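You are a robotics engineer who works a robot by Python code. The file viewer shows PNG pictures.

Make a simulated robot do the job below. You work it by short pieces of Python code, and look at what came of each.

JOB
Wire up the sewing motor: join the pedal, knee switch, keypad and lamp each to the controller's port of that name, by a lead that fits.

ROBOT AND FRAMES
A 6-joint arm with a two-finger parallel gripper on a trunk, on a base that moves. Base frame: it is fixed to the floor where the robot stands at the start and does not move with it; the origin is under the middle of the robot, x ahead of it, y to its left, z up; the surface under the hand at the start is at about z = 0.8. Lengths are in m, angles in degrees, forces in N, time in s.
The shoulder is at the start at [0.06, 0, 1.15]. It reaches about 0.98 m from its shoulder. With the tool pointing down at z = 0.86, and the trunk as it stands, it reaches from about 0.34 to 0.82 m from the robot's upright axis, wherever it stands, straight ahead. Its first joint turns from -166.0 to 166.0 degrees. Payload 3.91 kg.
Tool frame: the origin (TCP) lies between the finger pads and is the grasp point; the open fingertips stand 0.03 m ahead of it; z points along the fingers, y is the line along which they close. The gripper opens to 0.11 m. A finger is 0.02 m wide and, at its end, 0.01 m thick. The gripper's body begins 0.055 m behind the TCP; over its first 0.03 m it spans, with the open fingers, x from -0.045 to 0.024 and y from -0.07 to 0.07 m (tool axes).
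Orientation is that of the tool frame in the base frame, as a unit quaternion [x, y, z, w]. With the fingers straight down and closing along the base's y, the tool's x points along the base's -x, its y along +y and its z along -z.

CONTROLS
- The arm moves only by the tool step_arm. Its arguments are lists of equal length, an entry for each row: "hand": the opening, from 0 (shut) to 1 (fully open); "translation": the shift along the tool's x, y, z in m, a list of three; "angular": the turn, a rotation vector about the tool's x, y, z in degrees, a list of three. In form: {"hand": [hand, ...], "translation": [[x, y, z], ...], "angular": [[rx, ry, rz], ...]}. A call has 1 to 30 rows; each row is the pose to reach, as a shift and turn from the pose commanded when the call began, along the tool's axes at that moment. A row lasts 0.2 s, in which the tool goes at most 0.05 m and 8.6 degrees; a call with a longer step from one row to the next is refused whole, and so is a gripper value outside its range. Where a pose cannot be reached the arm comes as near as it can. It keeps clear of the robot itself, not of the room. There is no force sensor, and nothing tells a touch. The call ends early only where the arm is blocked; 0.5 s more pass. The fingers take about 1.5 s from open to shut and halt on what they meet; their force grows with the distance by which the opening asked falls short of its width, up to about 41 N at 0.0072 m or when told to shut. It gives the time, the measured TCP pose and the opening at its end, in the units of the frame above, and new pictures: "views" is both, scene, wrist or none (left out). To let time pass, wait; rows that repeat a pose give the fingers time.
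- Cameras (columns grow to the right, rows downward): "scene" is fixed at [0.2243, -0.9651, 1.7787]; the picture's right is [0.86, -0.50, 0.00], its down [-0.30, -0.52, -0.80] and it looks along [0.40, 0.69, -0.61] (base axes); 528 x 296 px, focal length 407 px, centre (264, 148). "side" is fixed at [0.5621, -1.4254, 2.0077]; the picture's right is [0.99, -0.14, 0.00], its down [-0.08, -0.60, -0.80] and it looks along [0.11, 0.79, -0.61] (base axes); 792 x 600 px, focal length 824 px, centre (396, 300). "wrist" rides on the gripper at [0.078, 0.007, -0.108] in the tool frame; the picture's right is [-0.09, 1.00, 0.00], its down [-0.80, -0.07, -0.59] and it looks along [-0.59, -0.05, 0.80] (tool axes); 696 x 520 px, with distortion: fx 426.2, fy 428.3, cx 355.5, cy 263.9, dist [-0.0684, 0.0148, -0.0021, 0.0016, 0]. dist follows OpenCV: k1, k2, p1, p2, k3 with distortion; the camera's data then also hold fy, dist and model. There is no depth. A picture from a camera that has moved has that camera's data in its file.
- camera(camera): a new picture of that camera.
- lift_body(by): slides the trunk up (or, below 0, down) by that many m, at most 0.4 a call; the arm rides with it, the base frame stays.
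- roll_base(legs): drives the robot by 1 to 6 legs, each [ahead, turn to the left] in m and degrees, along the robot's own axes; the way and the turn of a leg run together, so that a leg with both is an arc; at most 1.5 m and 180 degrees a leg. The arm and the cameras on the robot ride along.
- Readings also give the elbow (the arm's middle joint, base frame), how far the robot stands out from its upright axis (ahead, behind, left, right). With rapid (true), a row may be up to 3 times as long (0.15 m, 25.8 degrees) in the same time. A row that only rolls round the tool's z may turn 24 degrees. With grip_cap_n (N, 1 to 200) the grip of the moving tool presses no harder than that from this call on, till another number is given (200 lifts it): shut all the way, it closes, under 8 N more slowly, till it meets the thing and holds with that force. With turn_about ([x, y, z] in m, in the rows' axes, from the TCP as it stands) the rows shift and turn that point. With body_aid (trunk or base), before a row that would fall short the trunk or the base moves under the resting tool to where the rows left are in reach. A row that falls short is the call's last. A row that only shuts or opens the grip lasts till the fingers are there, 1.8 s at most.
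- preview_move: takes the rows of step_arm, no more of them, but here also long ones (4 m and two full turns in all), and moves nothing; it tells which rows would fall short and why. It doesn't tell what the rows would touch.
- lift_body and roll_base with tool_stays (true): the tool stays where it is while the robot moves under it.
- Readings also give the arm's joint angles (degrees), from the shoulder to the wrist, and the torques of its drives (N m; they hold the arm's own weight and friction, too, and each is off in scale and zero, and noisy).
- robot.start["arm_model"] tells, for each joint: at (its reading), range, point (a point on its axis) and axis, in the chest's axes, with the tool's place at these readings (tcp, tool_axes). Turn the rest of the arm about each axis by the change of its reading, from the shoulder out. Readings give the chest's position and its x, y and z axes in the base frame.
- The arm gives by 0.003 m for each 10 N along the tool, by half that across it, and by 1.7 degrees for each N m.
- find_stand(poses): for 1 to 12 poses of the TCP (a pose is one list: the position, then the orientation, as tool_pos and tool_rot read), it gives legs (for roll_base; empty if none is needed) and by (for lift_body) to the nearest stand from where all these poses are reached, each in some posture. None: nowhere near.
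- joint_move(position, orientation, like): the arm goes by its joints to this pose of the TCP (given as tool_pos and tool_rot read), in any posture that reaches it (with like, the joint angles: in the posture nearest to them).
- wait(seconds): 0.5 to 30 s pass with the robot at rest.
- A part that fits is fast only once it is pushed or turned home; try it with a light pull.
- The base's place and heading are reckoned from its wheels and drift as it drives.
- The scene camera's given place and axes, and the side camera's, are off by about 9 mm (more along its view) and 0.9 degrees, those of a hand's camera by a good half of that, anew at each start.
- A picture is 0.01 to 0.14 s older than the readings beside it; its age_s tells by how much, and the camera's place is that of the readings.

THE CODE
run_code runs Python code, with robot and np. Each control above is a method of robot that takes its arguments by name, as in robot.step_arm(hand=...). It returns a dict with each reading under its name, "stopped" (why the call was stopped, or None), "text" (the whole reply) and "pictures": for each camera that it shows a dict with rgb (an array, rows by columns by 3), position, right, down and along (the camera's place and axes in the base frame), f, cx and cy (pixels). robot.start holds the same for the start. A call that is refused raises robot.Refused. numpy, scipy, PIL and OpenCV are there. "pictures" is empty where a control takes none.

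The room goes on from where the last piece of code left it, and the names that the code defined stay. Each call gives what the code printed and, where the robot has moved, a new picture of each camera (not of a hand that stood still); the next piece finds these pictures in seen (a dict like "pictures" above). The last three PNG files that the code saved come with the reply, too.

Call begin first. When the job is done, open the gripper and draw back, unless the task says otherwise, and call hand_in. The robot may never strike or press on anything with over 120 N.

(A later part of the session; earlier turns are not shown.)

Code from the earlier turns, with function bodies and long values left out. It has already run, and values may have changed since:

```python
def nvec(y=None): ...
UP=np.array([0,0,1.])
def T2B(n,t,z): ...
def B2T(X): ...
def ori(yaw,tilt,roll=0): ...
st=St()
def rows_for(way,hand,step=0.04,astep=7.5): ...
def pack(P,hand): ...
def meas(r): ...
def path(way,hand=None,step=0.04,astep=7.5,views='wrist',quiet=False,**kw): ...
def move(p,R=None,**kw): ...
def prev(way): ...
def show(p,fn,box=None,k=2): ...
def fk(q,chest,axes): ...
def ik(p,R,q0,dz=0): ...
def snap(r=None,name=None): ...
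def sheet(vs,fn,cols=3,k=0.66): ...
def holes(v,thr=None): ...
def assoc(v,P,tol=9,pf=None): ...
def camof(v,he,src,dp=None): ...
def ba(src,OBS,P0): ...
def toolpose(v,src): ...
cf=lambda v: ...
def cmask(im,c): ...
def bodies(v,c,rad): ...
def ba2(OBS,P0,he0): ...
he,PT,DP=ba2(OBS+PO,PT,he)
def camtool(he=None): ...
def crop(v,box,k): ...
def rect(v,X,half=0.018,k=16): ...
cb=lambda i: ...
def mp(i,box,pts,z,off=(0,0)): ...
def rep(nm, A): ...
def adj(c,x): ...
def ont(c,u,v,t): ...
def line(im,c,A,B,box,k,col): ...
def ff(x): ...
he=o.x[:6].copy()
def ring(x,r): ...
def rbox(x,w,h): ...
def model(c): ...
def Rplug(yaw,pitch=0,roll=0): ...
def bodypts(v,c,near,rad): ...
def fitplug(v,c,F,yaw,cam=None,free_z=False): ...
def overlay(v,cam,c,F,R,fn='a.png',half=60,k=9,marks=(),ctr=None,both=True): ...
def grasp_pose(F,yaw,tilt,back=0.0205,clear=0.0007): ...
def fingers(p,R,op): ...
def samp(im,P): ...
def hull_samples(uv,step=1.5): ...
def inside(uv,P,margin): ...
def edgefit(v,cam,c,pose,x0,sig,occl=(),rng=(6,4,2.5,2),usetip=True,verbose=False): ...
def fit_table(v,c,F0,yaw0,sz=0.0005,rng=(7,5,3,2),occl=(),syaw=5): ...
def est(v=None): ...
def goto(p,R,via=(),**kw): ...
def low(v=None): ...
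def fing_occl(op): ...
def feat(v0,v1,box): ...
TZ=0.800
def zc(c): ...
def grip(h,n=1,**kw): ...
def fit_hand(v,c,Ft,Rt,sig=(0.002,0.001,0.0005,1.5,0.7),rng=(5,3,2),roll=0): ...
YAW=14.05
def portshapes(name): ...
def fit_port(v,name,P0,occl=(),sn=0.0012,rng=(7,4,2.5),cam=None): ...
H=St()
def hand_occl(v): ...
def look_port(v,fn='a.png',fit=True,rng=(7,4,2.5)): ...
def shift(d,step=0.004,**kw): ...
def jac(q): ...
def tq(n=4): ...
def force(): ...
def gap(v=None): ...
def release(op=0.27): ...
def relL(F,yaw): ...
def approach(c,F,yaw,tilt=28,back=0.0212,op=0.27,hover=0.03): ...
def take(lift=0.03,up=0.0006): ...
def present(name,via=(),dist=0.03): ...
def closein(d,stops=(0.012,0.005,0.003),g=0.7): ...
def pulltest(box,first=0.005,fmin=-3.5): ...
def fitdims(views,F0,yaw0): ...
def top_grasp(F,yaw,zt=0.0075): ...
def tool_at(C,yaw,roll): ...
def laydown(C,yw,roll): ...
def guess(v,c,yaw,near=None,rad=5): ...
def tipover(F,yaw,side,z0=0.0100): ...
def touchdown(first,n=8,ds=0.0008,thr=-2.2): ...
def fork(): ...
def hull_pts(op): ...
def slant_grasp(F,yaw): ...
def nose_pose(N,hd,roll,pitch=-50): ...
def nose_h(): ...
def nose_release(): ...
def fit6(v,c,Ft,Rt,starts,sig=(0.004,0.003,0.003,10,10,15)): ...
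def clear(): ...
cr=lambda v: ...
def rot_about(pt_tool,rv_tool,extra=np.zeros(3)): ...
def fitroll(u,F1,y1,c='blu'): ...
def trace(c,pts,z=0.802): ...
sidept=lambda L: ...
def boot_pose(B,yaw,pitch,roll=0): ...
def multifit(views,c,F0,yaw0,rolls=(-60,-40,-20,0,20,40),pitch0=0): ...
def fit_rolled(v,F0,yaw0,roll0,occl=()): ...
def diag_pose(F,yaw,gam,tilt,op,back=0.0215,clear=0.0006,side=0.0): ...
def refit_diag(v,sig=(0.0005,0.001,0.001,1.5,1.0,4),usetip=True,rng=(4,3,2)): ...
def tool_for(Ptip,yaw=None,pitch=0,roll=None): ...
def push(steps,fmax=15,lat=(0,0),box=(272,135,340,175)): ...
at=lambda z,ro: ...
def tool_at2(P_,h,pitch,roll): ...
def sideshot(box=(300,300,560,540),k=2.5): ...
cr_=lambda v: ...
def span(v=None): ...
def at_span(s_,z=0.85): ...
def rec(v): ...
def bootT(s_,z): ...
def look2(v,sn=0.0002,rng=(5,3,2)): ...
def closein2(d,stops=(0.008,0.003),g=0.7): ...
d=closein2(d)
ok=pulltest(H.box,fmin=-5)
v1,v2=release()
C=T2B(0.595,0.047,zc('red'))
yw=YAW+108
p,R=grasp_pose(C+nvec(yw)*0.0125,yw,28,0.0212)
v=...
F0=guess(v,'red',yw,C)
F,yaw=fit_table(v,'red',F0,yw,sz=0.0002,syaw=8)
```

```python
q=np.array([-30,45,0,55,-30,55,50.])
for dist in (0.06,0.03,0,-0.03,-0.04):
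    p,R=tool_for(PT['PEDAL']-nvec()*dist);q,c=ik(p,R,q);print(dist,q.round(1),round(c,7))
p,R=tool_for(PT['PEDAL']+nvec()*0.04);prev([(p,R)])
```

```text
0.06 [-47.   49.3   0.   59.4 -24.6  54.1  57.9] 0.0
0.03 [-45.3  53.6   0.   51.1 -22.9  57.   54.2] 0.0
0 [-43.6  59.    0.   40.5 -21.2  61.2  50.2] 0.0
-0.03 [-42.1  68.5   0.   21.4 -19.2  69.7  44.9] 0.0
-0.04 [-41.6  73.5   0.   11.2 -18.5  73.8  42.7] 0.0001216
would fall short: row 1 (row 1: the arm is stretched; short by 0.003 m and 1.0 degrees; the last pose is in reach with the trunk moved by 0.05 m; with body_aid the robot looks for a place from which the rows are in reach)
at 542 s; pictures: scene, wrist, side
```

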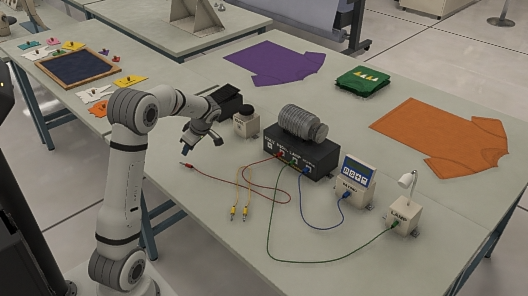

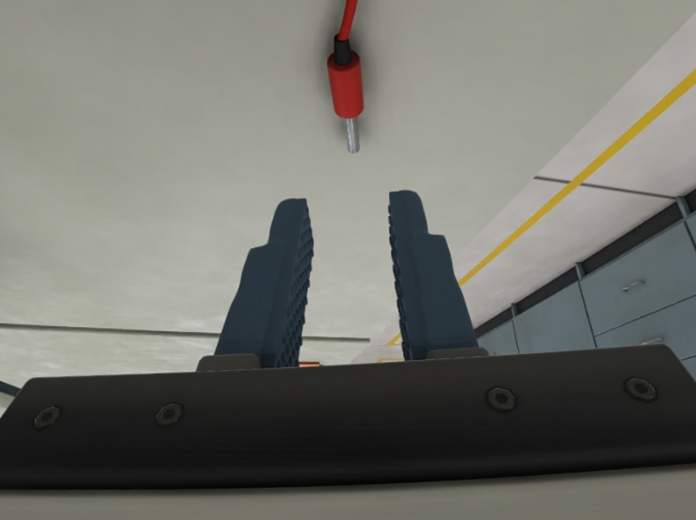

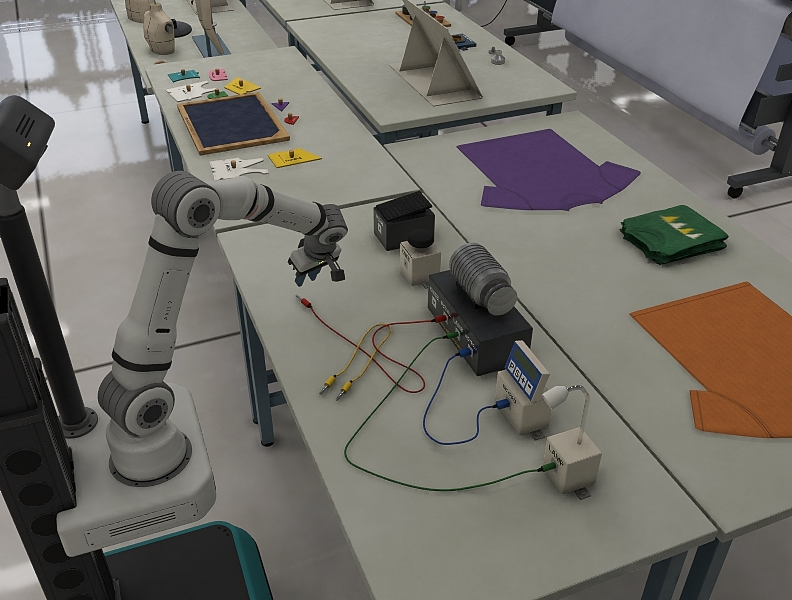

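```python
Ft0,Rt0=H.Ft.copy(),H.Rt.copy()
for tilt in (33,36,40):
    Fq=T2B(0.6,0,zc('red'));p,R=grasp_pose(Fq,YAW,tilt,0.0205);H.Ft=R.T@(Fq-p);H.Rt=R.T@Rplug(YAW)
    B,Fi=hull_pts(0.03);print('tilt',tilt,'body clear',((p+B@R.T)[:,2].min()-TZ).round(3),'Ft',H.Ft*1000)
    q=np.array([-30,45,0,55,-30,55,50.])
    for dist in (0.03,-0.03,-0.04):
        p,R=tool_for(PT['PEDAL']-nvec()*dist);q,c=ik(p,R,q);print('  ',dist,q.round(1),round(c,7))
H.Ft,H.Rt=Ft0,Rt0
print(st.last['text'])
```

```text
tilt 33 body clear 0.049 Ft [-11.215    0.      36.0492]
   0.03 [-46.2  51.3   0.   57.1 -29.7  50.9  59.8] 0.0
   -0.03 [-42.9  62.    0.   36.1 -25.1  58.6  50.5] 0.0
   -0.04 [-42.4  64.9   0.   30.4 -24.2  61.   48.6] 0.0
tilt 36 body clear 0.041 Ft [-10.8703  -0.      37.1146]
   0.03 [-46.8  50.2   0.   60.2 -34.4  48.1  64.1] 0.0
   -0.03 [-43.4  59.8   0.   41.6 -29.2  54.2  54.5] 0.0
   -0.04 [-42.9  62.    0.   37.1 -28.2  55.9  52.6] 0.0
tilt 40 body clear 0.031 Ft [-10.3249   0.      38.5043]
   0.03 [-47.6  49.1   0.   63.9 -41.2  45.   70.6] 0.0
   -0.03 [-44.1  57.6   0.   47.5 -35.3  49.3  60.4] 0.0
   -0.04 [-43.6  59.4   0.   43.8 -34.2  50.5  58.5] 0.0
time_s: 542.0
tool_pos: [0.5743, 0.1761, 0.9002]
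tool_rot: [0.849, -0.471, -0.21, -0.117]
opening: 0.0269
joint angles: [-23.8, 20.4, 0.0, 104.6, 33.6, 57.4, -104.4]
joint torques: [0.45, -20.9, 0.3, -9.34, 0.28, -0.04, 0.2]
elbow: [0.3649, -0.1012, 1.2629]
joints allow a turn about the tool's z of: [270.0, -60.0]
trunk travel left (down, up): [-0.325, 0.285]
robot x, y, heading: [0.1647, -0.2188, 12.8]
stands out: [0.565, 0.26, 0.321, 0.263]
chest position: [0.166, -0.2168, 0.9017]
chest axes: [[0.9747, 0.2234, 0.0], [-0.2234, 0.9747, 0.0], [0.0, 0.0, 1.0]]
at 542 s; pictures: none, as the robot has not moved
```

```python
F[2]=zc('red')
F,yaw=approach('red',F,yaw,tilt=36,back=0.0192,op=0.25)
```

```text
fit: d mm [ 0.5431 -0.5587 -0.9369] yaw rel 108.1 med res 0.09 n 118 F [0.5911 0.0584 0.8059]
fit: d mm [-0.2388  1.6243  0.2328] yaw rel 108.1 med res 0.14 n 109 F [0.5909 0.06   0.8061]
fit: d mm [-0.4505 -0.9172  0.2008] yaw rel 108.1 med res 0.13 n 101 F [0.5904 0.0591 0.8063]
behind,lat,low [19.4503  0.1515  2.5725]
low 1.0 f [ 0.5  0.3 -1.6]
low -0.0 f [ 0.8 -0.2 -1.5]
low 0.0 f [ 1.1  0.5 -2.5]
fit: d mm [ 0.0663 -1.0954 -0.6823] yaw rel 108.0 med res 0.09 n 108 F [0.5905 0.058  0.8061]
behind,lat,low [17.8713  0.7109  0.0284]
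at 547 s; pictures: scene, wrist, side, a.png
```

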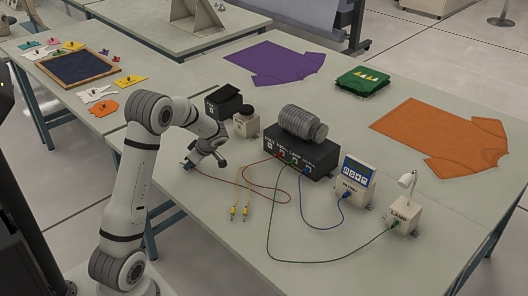

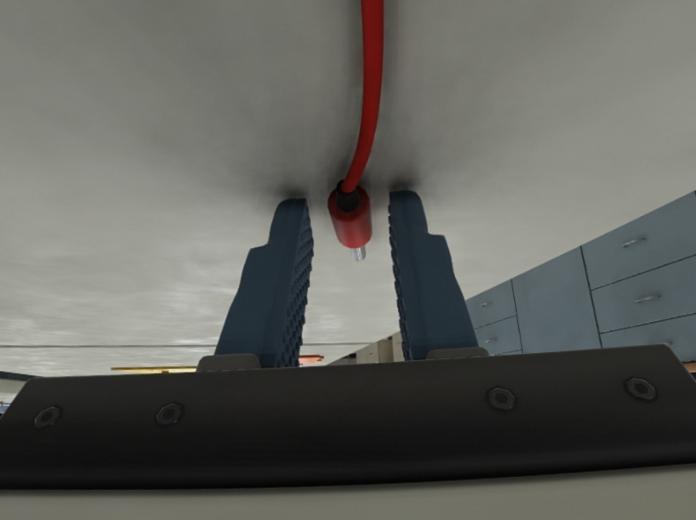

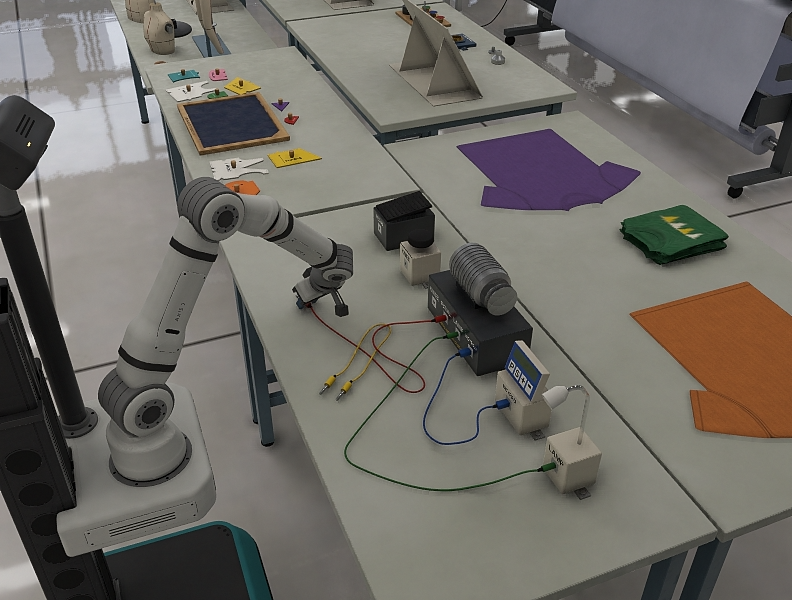

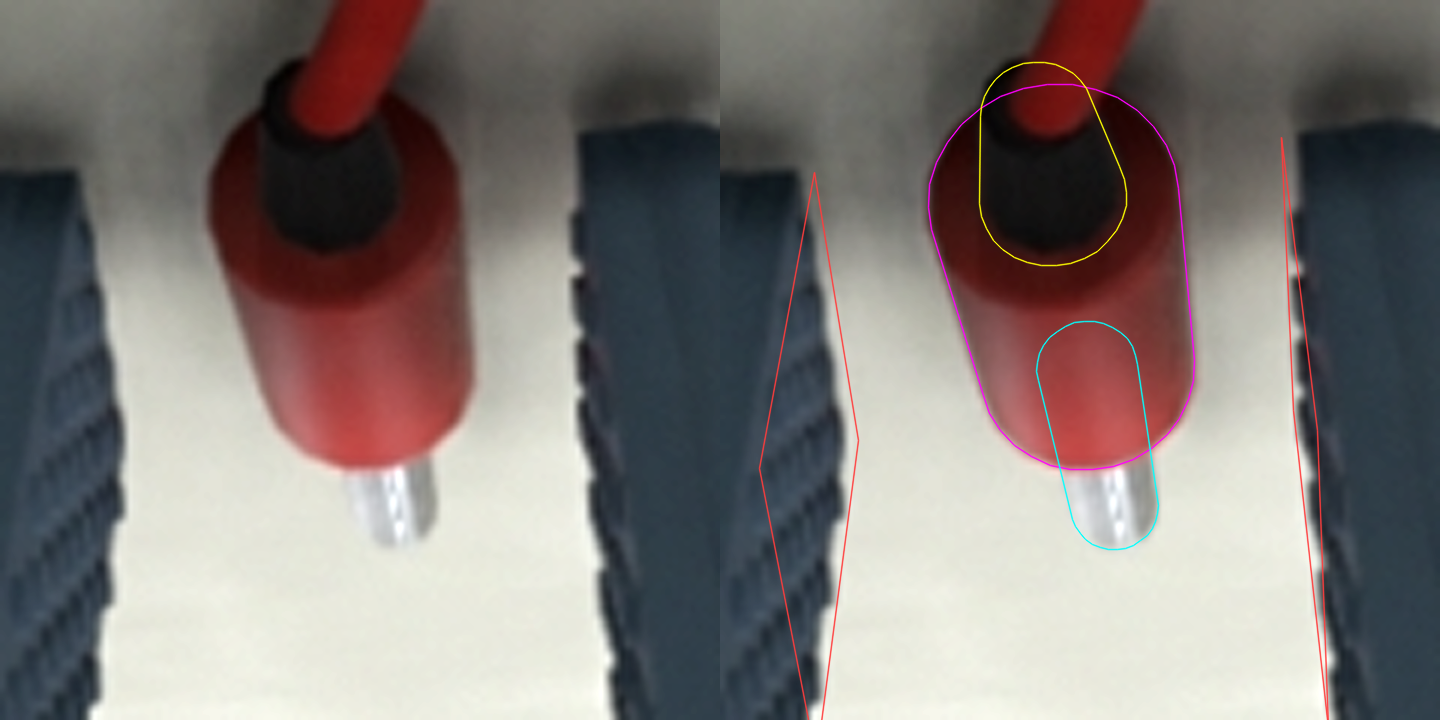

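```python
move(st.p+UP*0.001,quiet=True)
v=snap(move(st.p-nvec(yaw)*0.0016,quiet=True))
F,yaw=fit_table(v,'red',F,yaw,sz=0.0002);pe,Re=est();H.Ft=Re.T@(F-pe);H.Rt=Re.T@Rplug(yaw);print(np.array(relL(F,yaw))*1000,H.Ft*1000)
take(up=0.0,lift=0.025);H.roll=0
sd=[]
for P_,h in [((0.60,0.15,0.84),85),((0.65,0.215,0.845),50)]:
    v=goto(*tool_for(T2B(*P_),YAW+h),step=0.015,astep=4);sd.append(sideshot((270,200,520,450),2.8))
sheet(sd,'a.png',2,1)
```

```text
fit: d mm [0.2099 1.535  0.0626] yaw rel 107.9 med res 0.1 n 102 F [0.5907 0.0596 0.8069]
[20.374   0.8437  0.9411] [-10.6464   0.8886  37.2268]
opening 0.013 None
opening 0.0125 None
in hand: d mm [ 0.0305 -0.128   0.0244] yaw,pitch [-0.2 -0.1] res 0.08 n 43
Ft [-10.6854  -0.128   37.2251]
at [0.5922 0.0883 0.8618] err mm [-2.0588 -1.1964  0.0124] deg [ 0.03 -0.12 -0.17] open 0.0125 q [-29.0, 21.2, 0.0, 113.7, 55.2, 37.3, -100.3]
at [0.6112 0.1703 0.8679] err mm [-1.6984  1.0237 -0.7363] deg [-0.16 -0.22 -0.05] open 0.0125 q [-43.1, 23.0, 0.0, 109.2, 22.0, 12.9, -28.3]
at 555 s; pictures: scene, wrist, side, b.png, a.png
```

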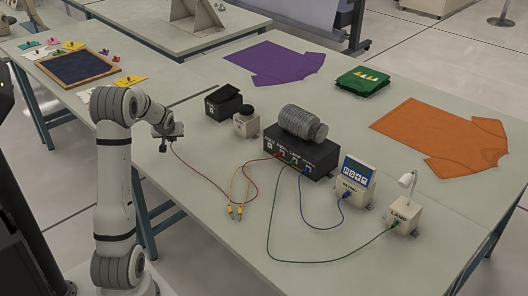

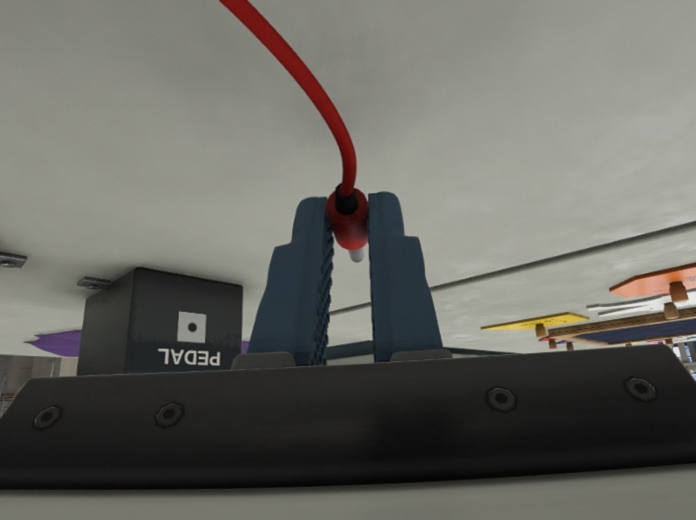

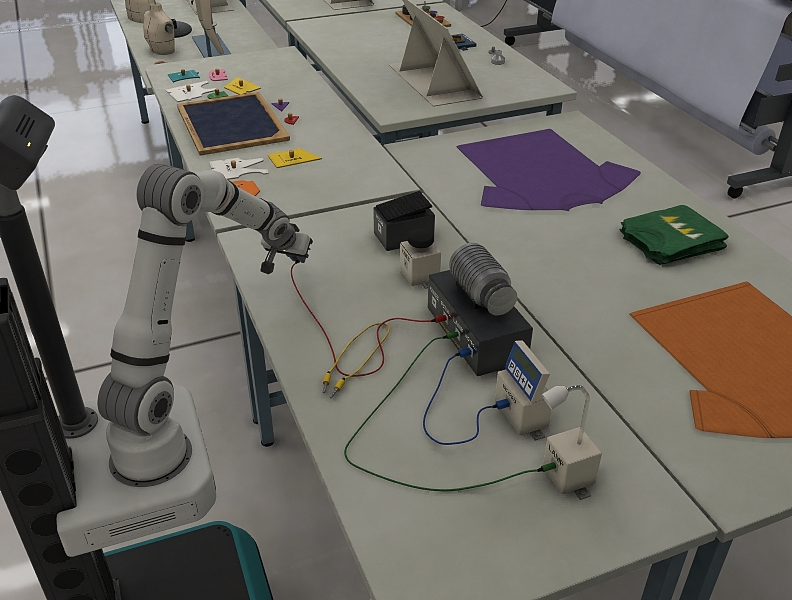

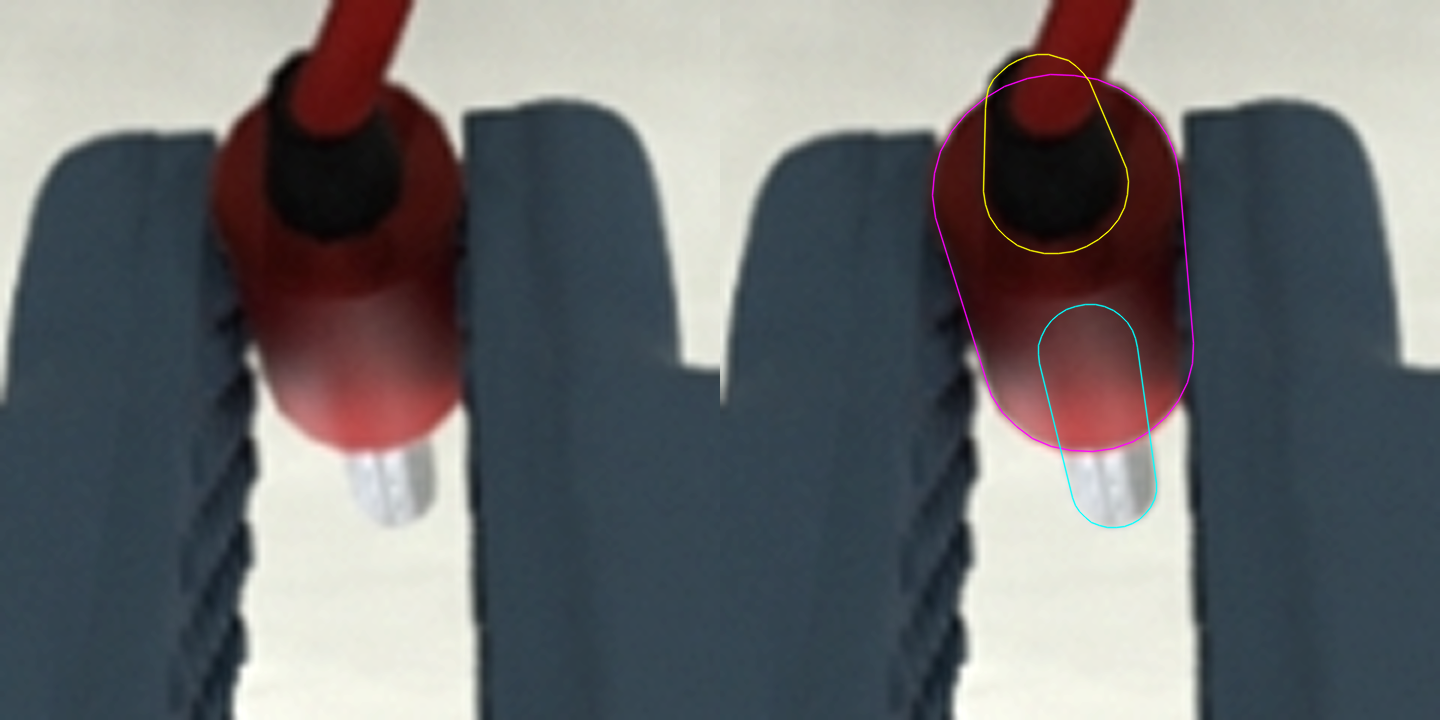

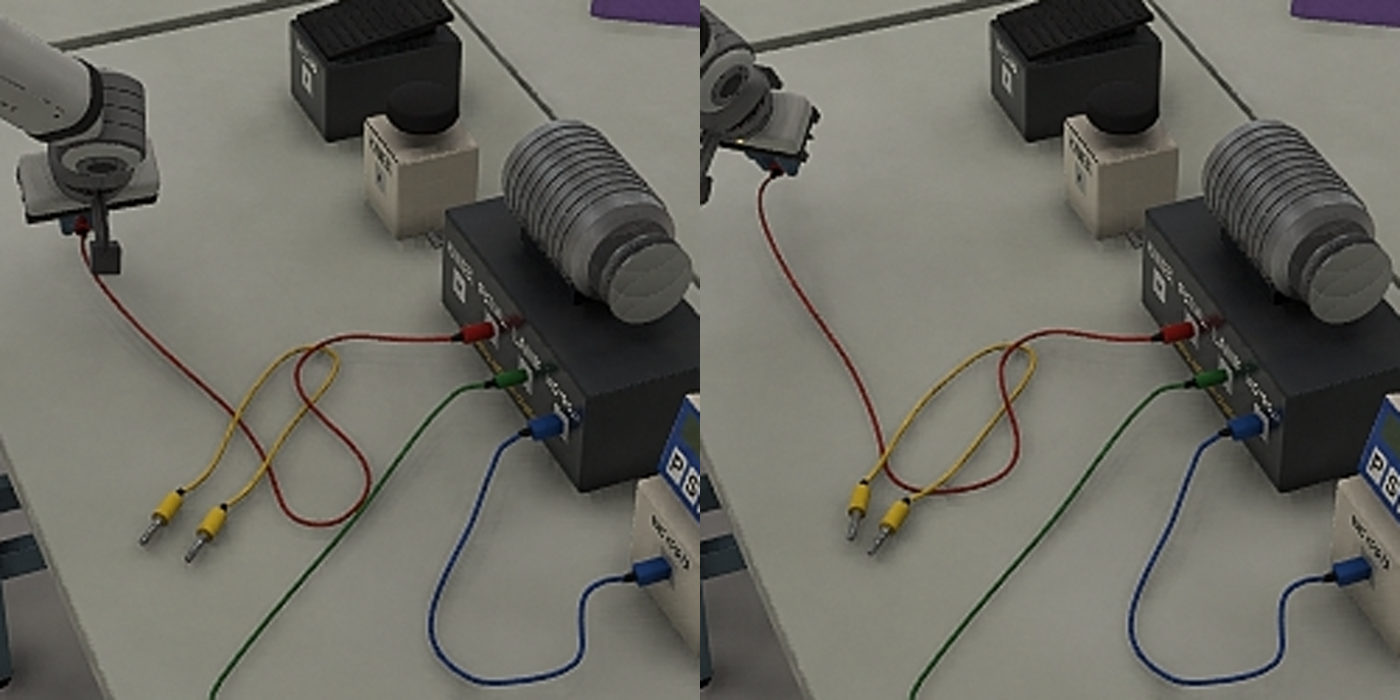

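```python
sd=[]
for P_,h in [((0.70,0.235,0.85),28),((0.76,0.243,0.853),8)]:
    v=goto(*tool_for(T2B(*P_),YAW+h),step=0.012,astep=3);sd.append(sideshot((270,200,520,450),2.2))
Pp,d=present('PEDAL');sd.append(sideshot((270,200,520,450),2.2))
sheet(sd,'b.png',3,1)
```

```text
at [0.6474 0.2044 0.8729] err mm [-1.427  -1.5446 -0.8839] deg [-0.06 -0.34 -0.07] open 0.0125 q [-48.0, 29.0, 0.0, 98.4, -32.3, 20.6, 45.8]
at [0.7002 0.2343 0.8782] err mm [-1.6747 -1.6695  1.0662] deg [-0.27  0.2   0.14] open 0.0125 q [-49.6, 38.9, 0.0, 80.0, -37.2, 38.3, 65.1]
at [0.7732 0.2444 0.8694] err mm [-0.7616 -1.937   1.7361] deg [ 0.12 -0.15  0.17] open 0.0125 q [-46.8, 50.1, 0.0, 60.7, -35.2, 47.4, 65.0]
port [0.8605 0.2442 0.8465] res 0.08 115 | port-tip (ahead,left,up) mm [26.73 -0.9   0.73] ang [-0.1 -0.4  0.2] tq [-0.14, -32.66, 0.31, -11.05, -0.77, -0.47, 0.25]
at 561 s; pictures: scene, wrist, side, a.png, b.png
```

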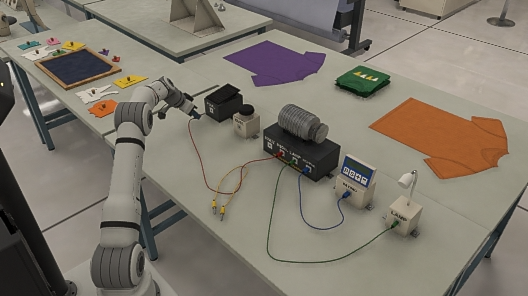

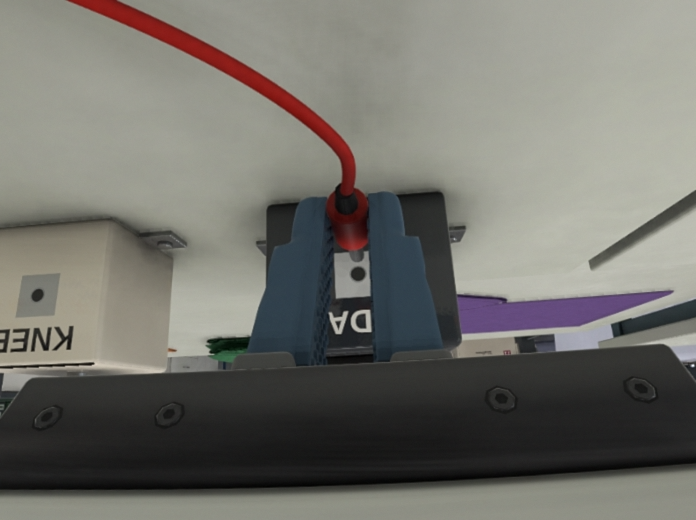

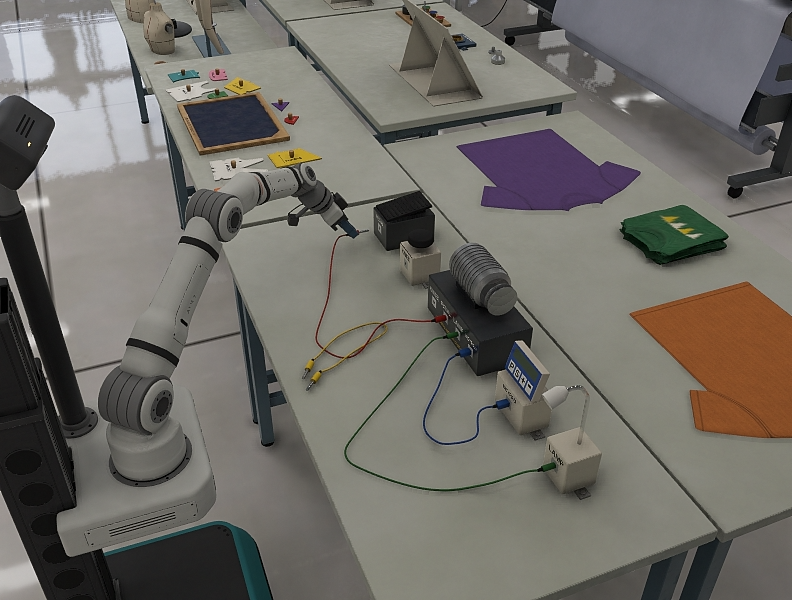

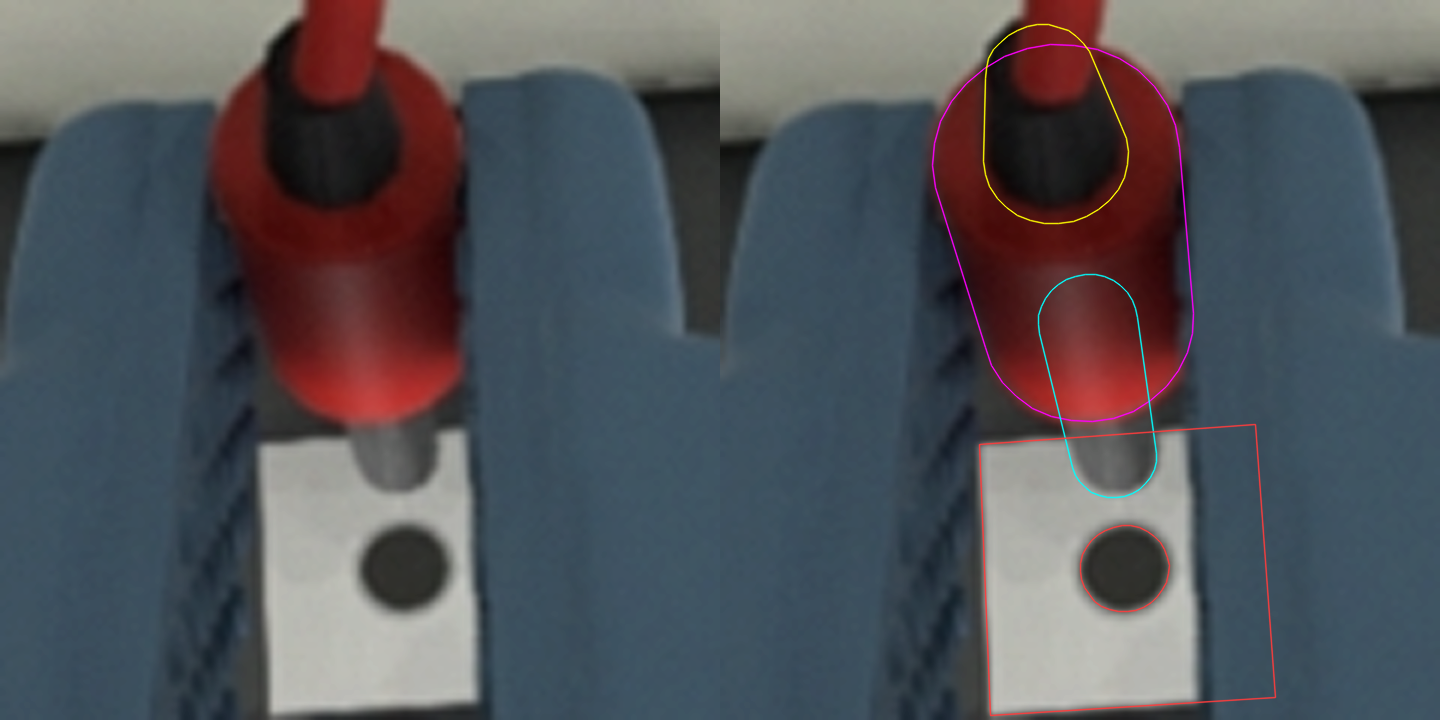

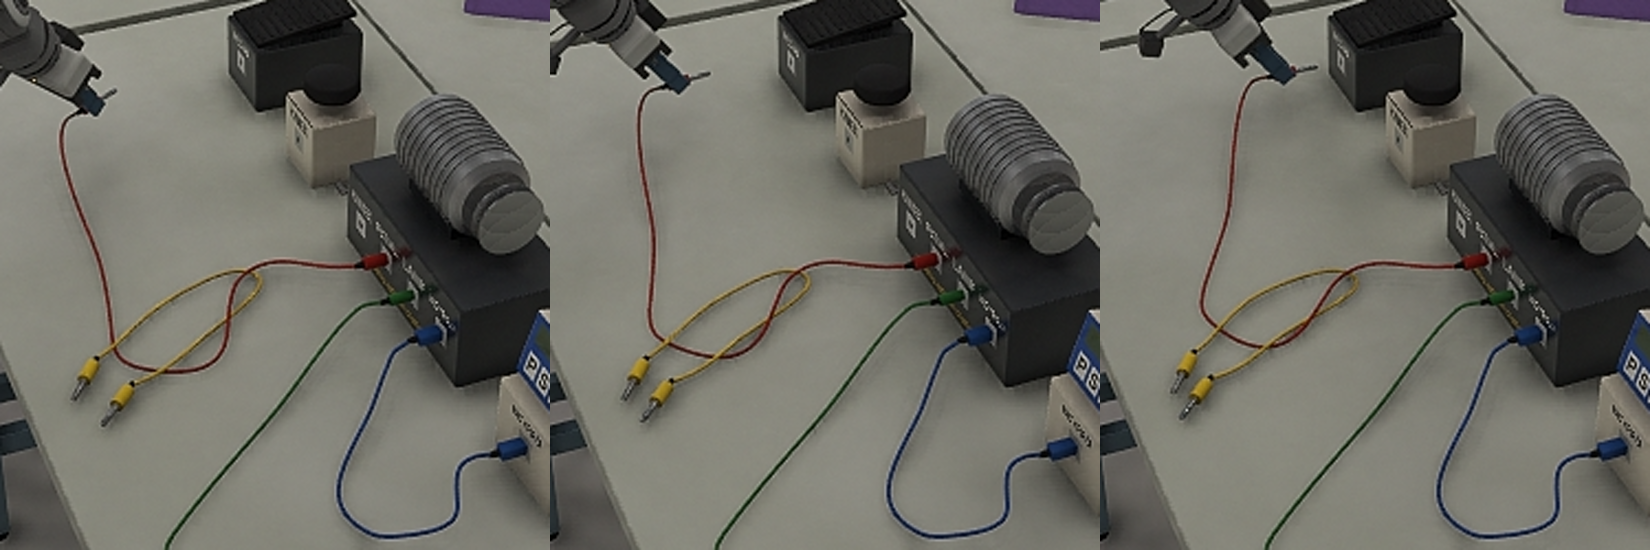

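```python
H.P=Pp.copy()
v=shift([d[0]-0.016,d[1]*0.7,d[2]*0.7])
H.Ft,H.Rt=fit_hand(v,H.c,H.Ft,H.Rt,sig=(0.0003,0.0005,0.0003,1.5,0.5),rng=(3,2))
Pp,d=look2(v,sn=0.0006)
d=closein2(d)
assert np.abs(d[1:]).max()<0.0015
v=push([0.002,0.002,0.002,0.003,0.003,0.003],fmax=7,lat=(d[1]*0.7,d[2]*0.7),box=(250,165,300,200))
```

```text
in hand: d mm [-0.1129  0.0407 -0.4396] yaw,pitch [0.3 0.8] res 0.22 n 50
fit 0.1 72
port [0.8604 0.2435 0.8446] res 0 0 | port-tip (ahead,left,up) mm [16.14 -1.15 -1.47] ang [ 0.1 -1.2  0.2] tq [0.11, -33.29, 0.22, -11.11, -0.77, -0.48, 0.25]
fit 0.09 77
port [0.8604 0.2438 0.8454] res 0 0 | port-tip (ahead,left,up) mm [ 8.35 -1.25  0.56] ang [ 0.2 -1.1  0.2] tq [0.39, -32.67, 0.31, -11.57, -0.67, -0.41, 0.16]
fit 0.09 78
port [0.8604 0.244  0.8449] res 0 0 | port-tip (ahead,left,up) mm [3.87 0.34 0.28] ang [ 0.2 -1.2  0.3] tq [0.28, -33.82, 0.25, -11.12, -0.76, -0.49, 0.25]
cmd in 2.0 gap [ 1.7 -0.1  0.4] force [ 0.9  0.7 -0.4] open 0.0125 px [-2.48 -2.99]
cmd in 4.0 gap [-1.7  0.6 -0.4] force [ 1.6  1.1 -0.6] open 0.0125 px [-3.49 -5.05]
cmd in 6.0 gap [-2.8 -0.3  0.1] force [ 0.4  0.4 -0.2] open 0.0125 px [-5.23 -6.51]
cmd in 9.0 gap [-6.4  0.2  0.5] force [-0.4  0.1  0.2] open 0.0125 px [-6.58 -9.23]
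cmd in 12.0 gap [-9.  -0.5  0.2] force [1.6 1.  1.7] open 0.0125 px [ -7.75 -11.81]
cmd in 15.0 gap [-12.4  -0.5   0.7] force [2.6 2.5 1.5] open 0.0125 px [ -9.71 -15.  ]
at 568 s; pictures: scene, wrist, side, b.png, a.png
```

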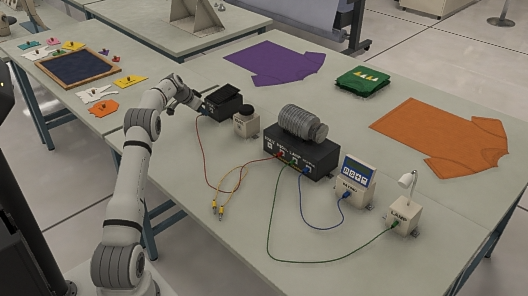

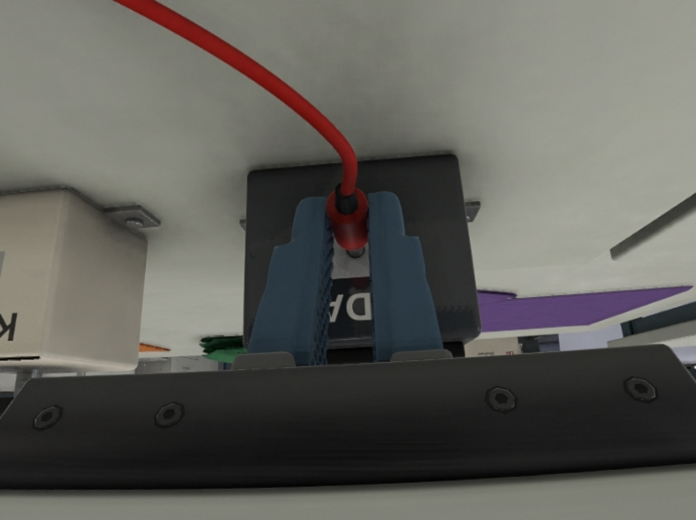

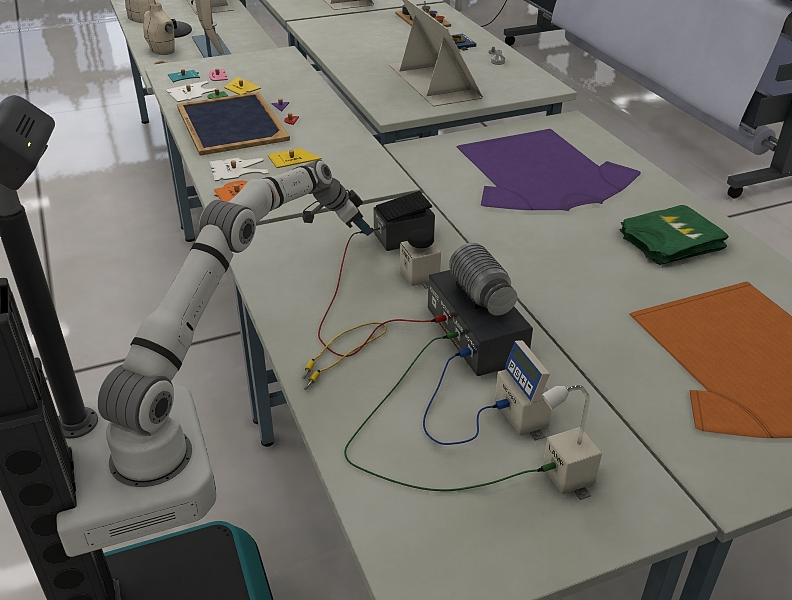

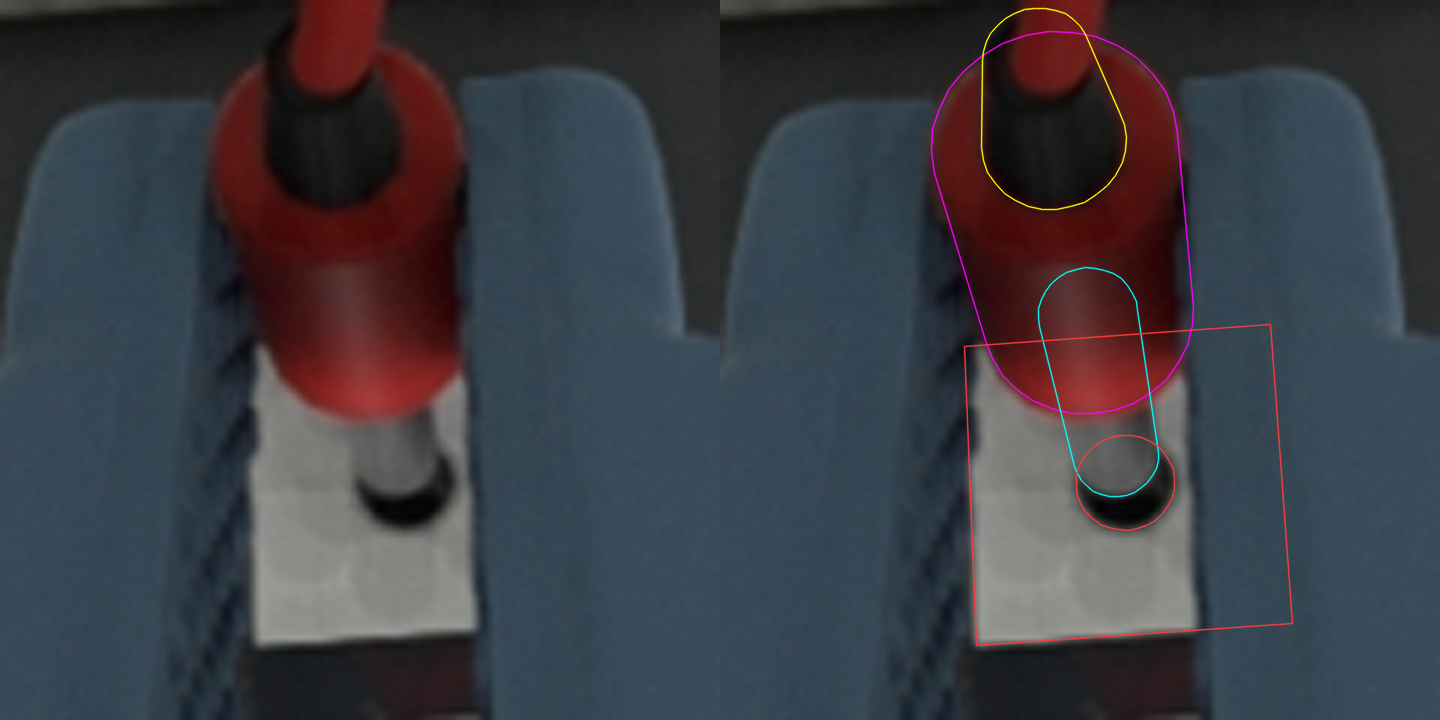

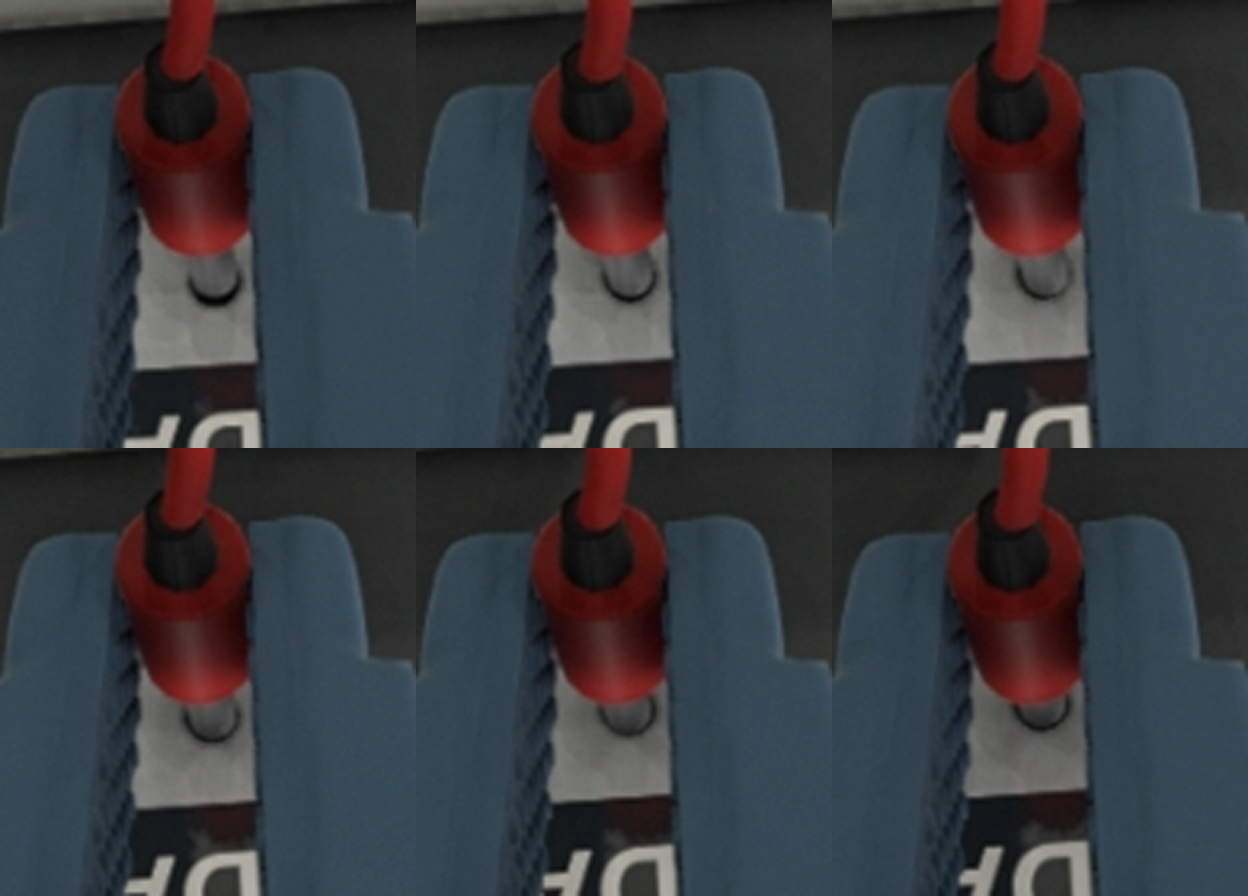

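```python
v=push([0.004,0.003,0.003,0.003,0.002,0.002,0.0015,0.0015,0.0015,0.0015,0.001,0.001],fmax=20,box=H.box)
```

```text
cmd in 19.0 gap [-13.3   0.   -0.7] force [4.1 2.3 3.2] open 0.0125 px [-1.01 -1.56]
cmd in 22.0 gap [-18.1   0.8  -0.5] force [2.1 1.7 2.6] open 0.0125 px [-3.52 -5.51]
cmd in 25.0 gap [-19.7   0.7  -0.1] force [5.3 3.3 3.2] open 0.0125 px [-5.   -8.22]
cmd in 28.0 gap [-22.1  -0.5   0. ] force [6.4 2.9 4.2] open 0.0125 px [ -6.12 -10.35]
cmd in 30.0 gap [-21.9   0.5   0.4] force [10.7  5.4  4.6] open 0.0125 px [ -6.44 -10.67]
cmd in 32.0 gap [-23.7  -0.6   0.3] force [11.8  6.3  4.6] open 0.0125 px [ -7.83 -13.12]
cmd in 33.5 gap [-25.    0.2   0.1] force [10.   5.5  4.7] open 0.0125 px [ -9.04 -15.03]
cmd in 35.0 gap [-27.6  -0.1  -0.3] force [10.1  4.8  3.8] open 0.0125 px [-10.47 -17.53]
cmd in 36.5 gap [-29.1  -0.7  -0.3] force [8.3 4.6 2.7] open 0.0125 px [-11.69 -19.31]
cmd in 38.0 gap [-30.8  -0.1  -0.2] force [9.8 5.3 3.2] open 0.0125 px [-12.36 -20.76]
cmd in 39.0 gap [-31.2  -0.2   0. ] force [9.2 5.8 3.4] open 0.0125 px [-13.15 -22.18]
cmd in 40.0 gap [-31.9   0.2   0.3] force [10.6  4.9  5.4] open 0.0125 px [-13.86 -23.65]
at 575 s; pictures: scene, wrist, side, a.png
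```

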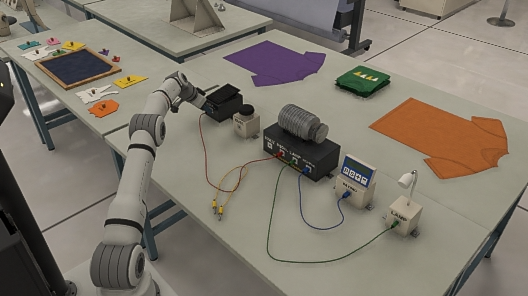

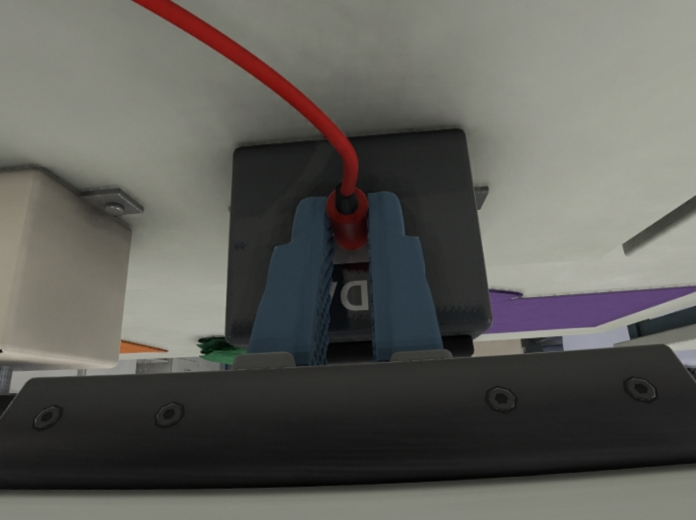

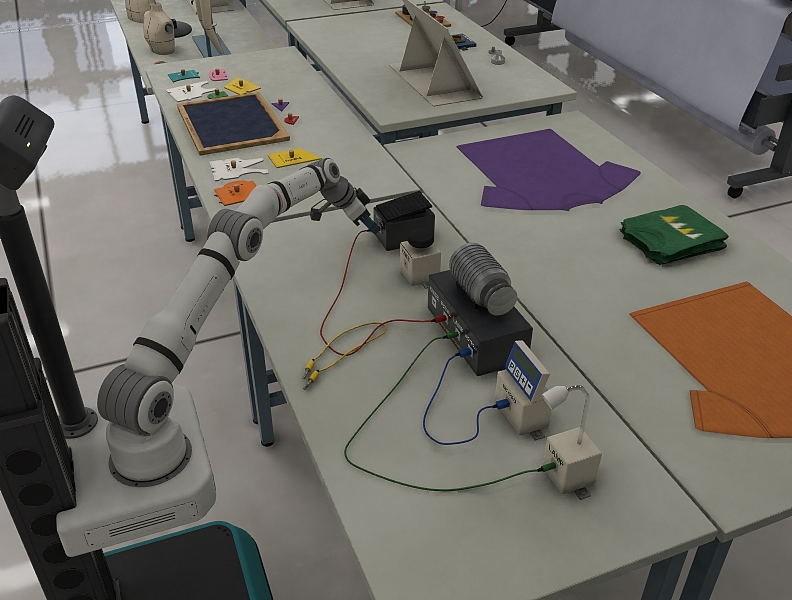

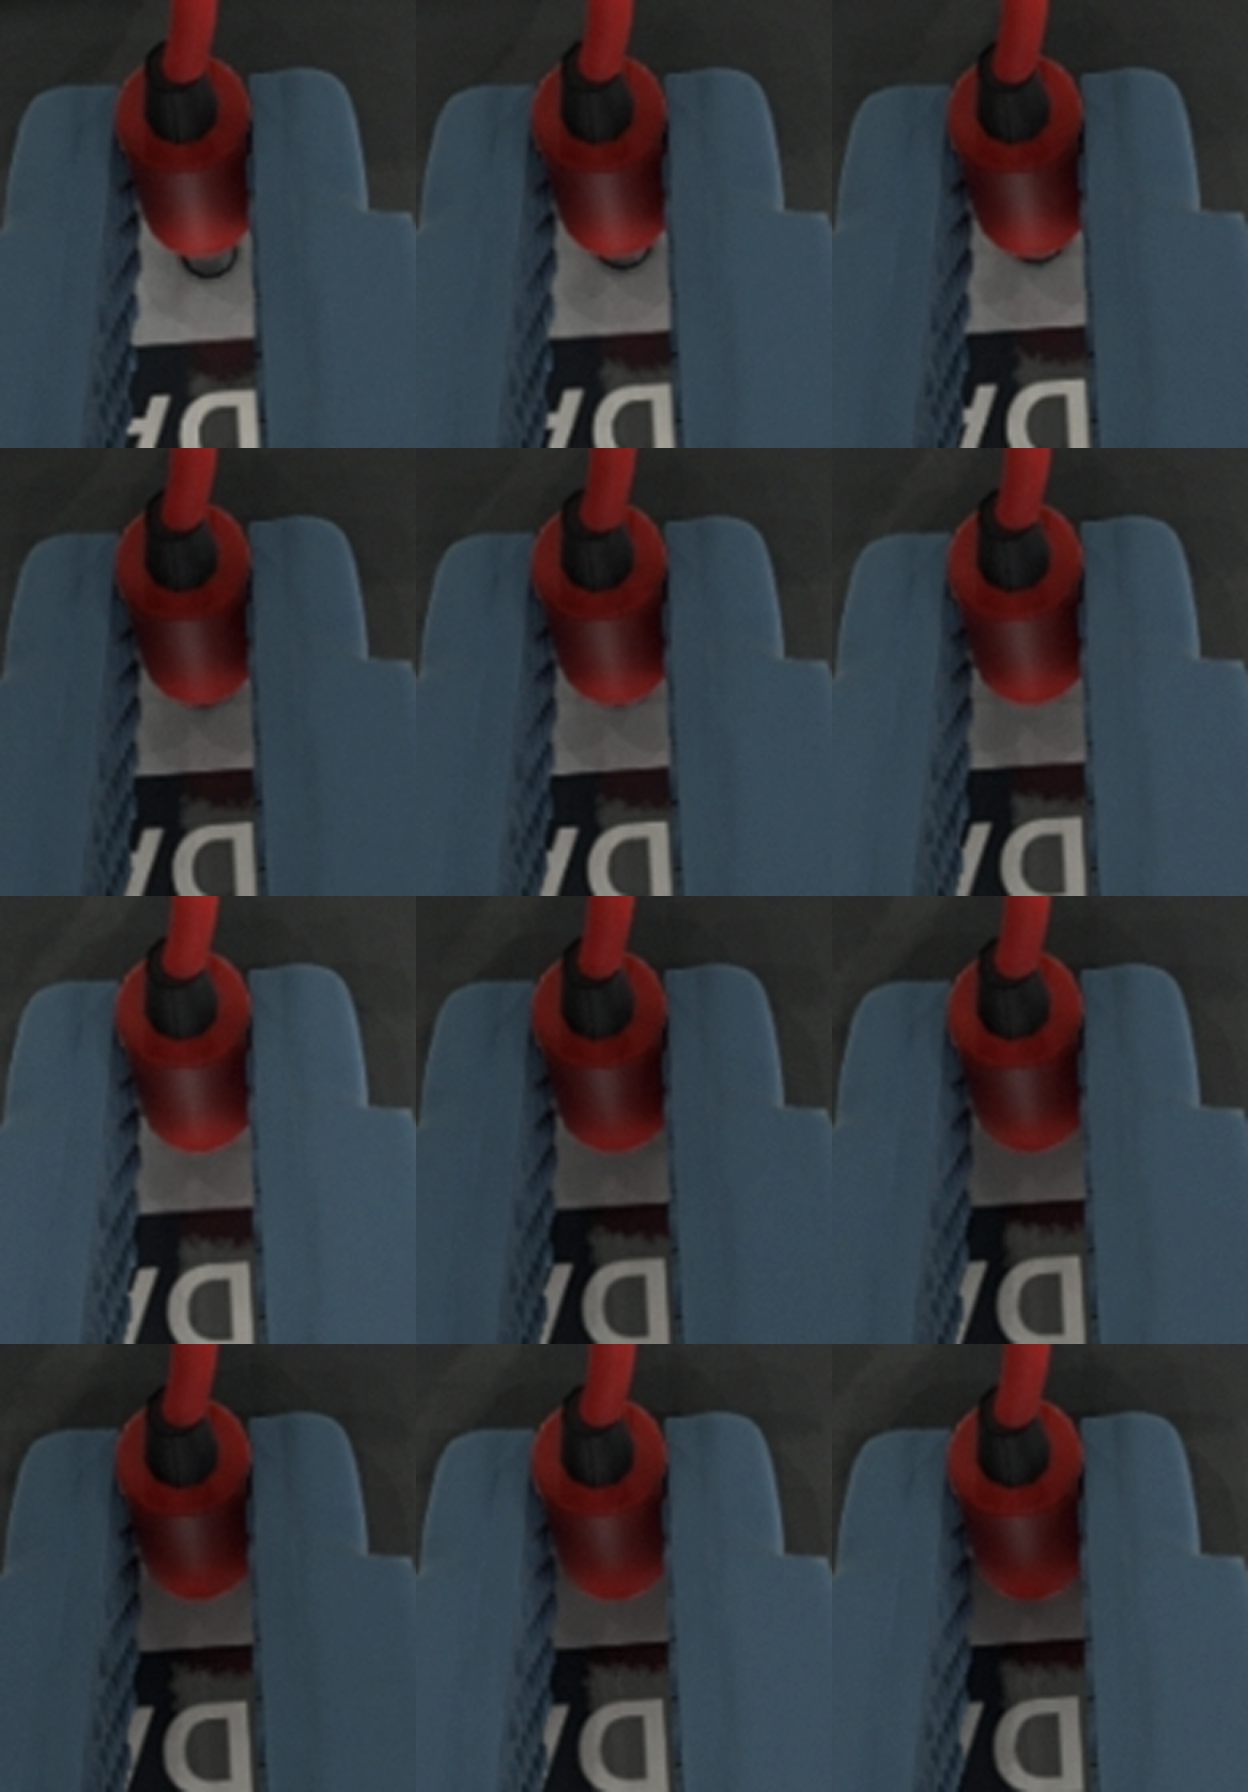

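```python
v=push([0.001]*6,fmax=19,box=H.box)
```

```text
cmd in 41.0 gap [-31.9   0.1   0.3] force [13.   5.8  5.9] open 0.0125 px [-0.24 -0.2 ]
cmd in 42.0 gap [-32.    0.6   0.5] force [13.   4.1  4.6] open 0.0125 px [-0.21 -0.29]
cmd in 43.0 gap [-32.    0.6   0.4] force [14.3  3.5  4.4] open 0.0125 px [-0.42 -0.22]
cmd in 44.0 gap [-32.    0.8   0.7] force [20.5  7.3  5.6] open 0.0125 px [-0.22 -0.33]
at 577 s; pictures: scene, wrist, side, a.png
```

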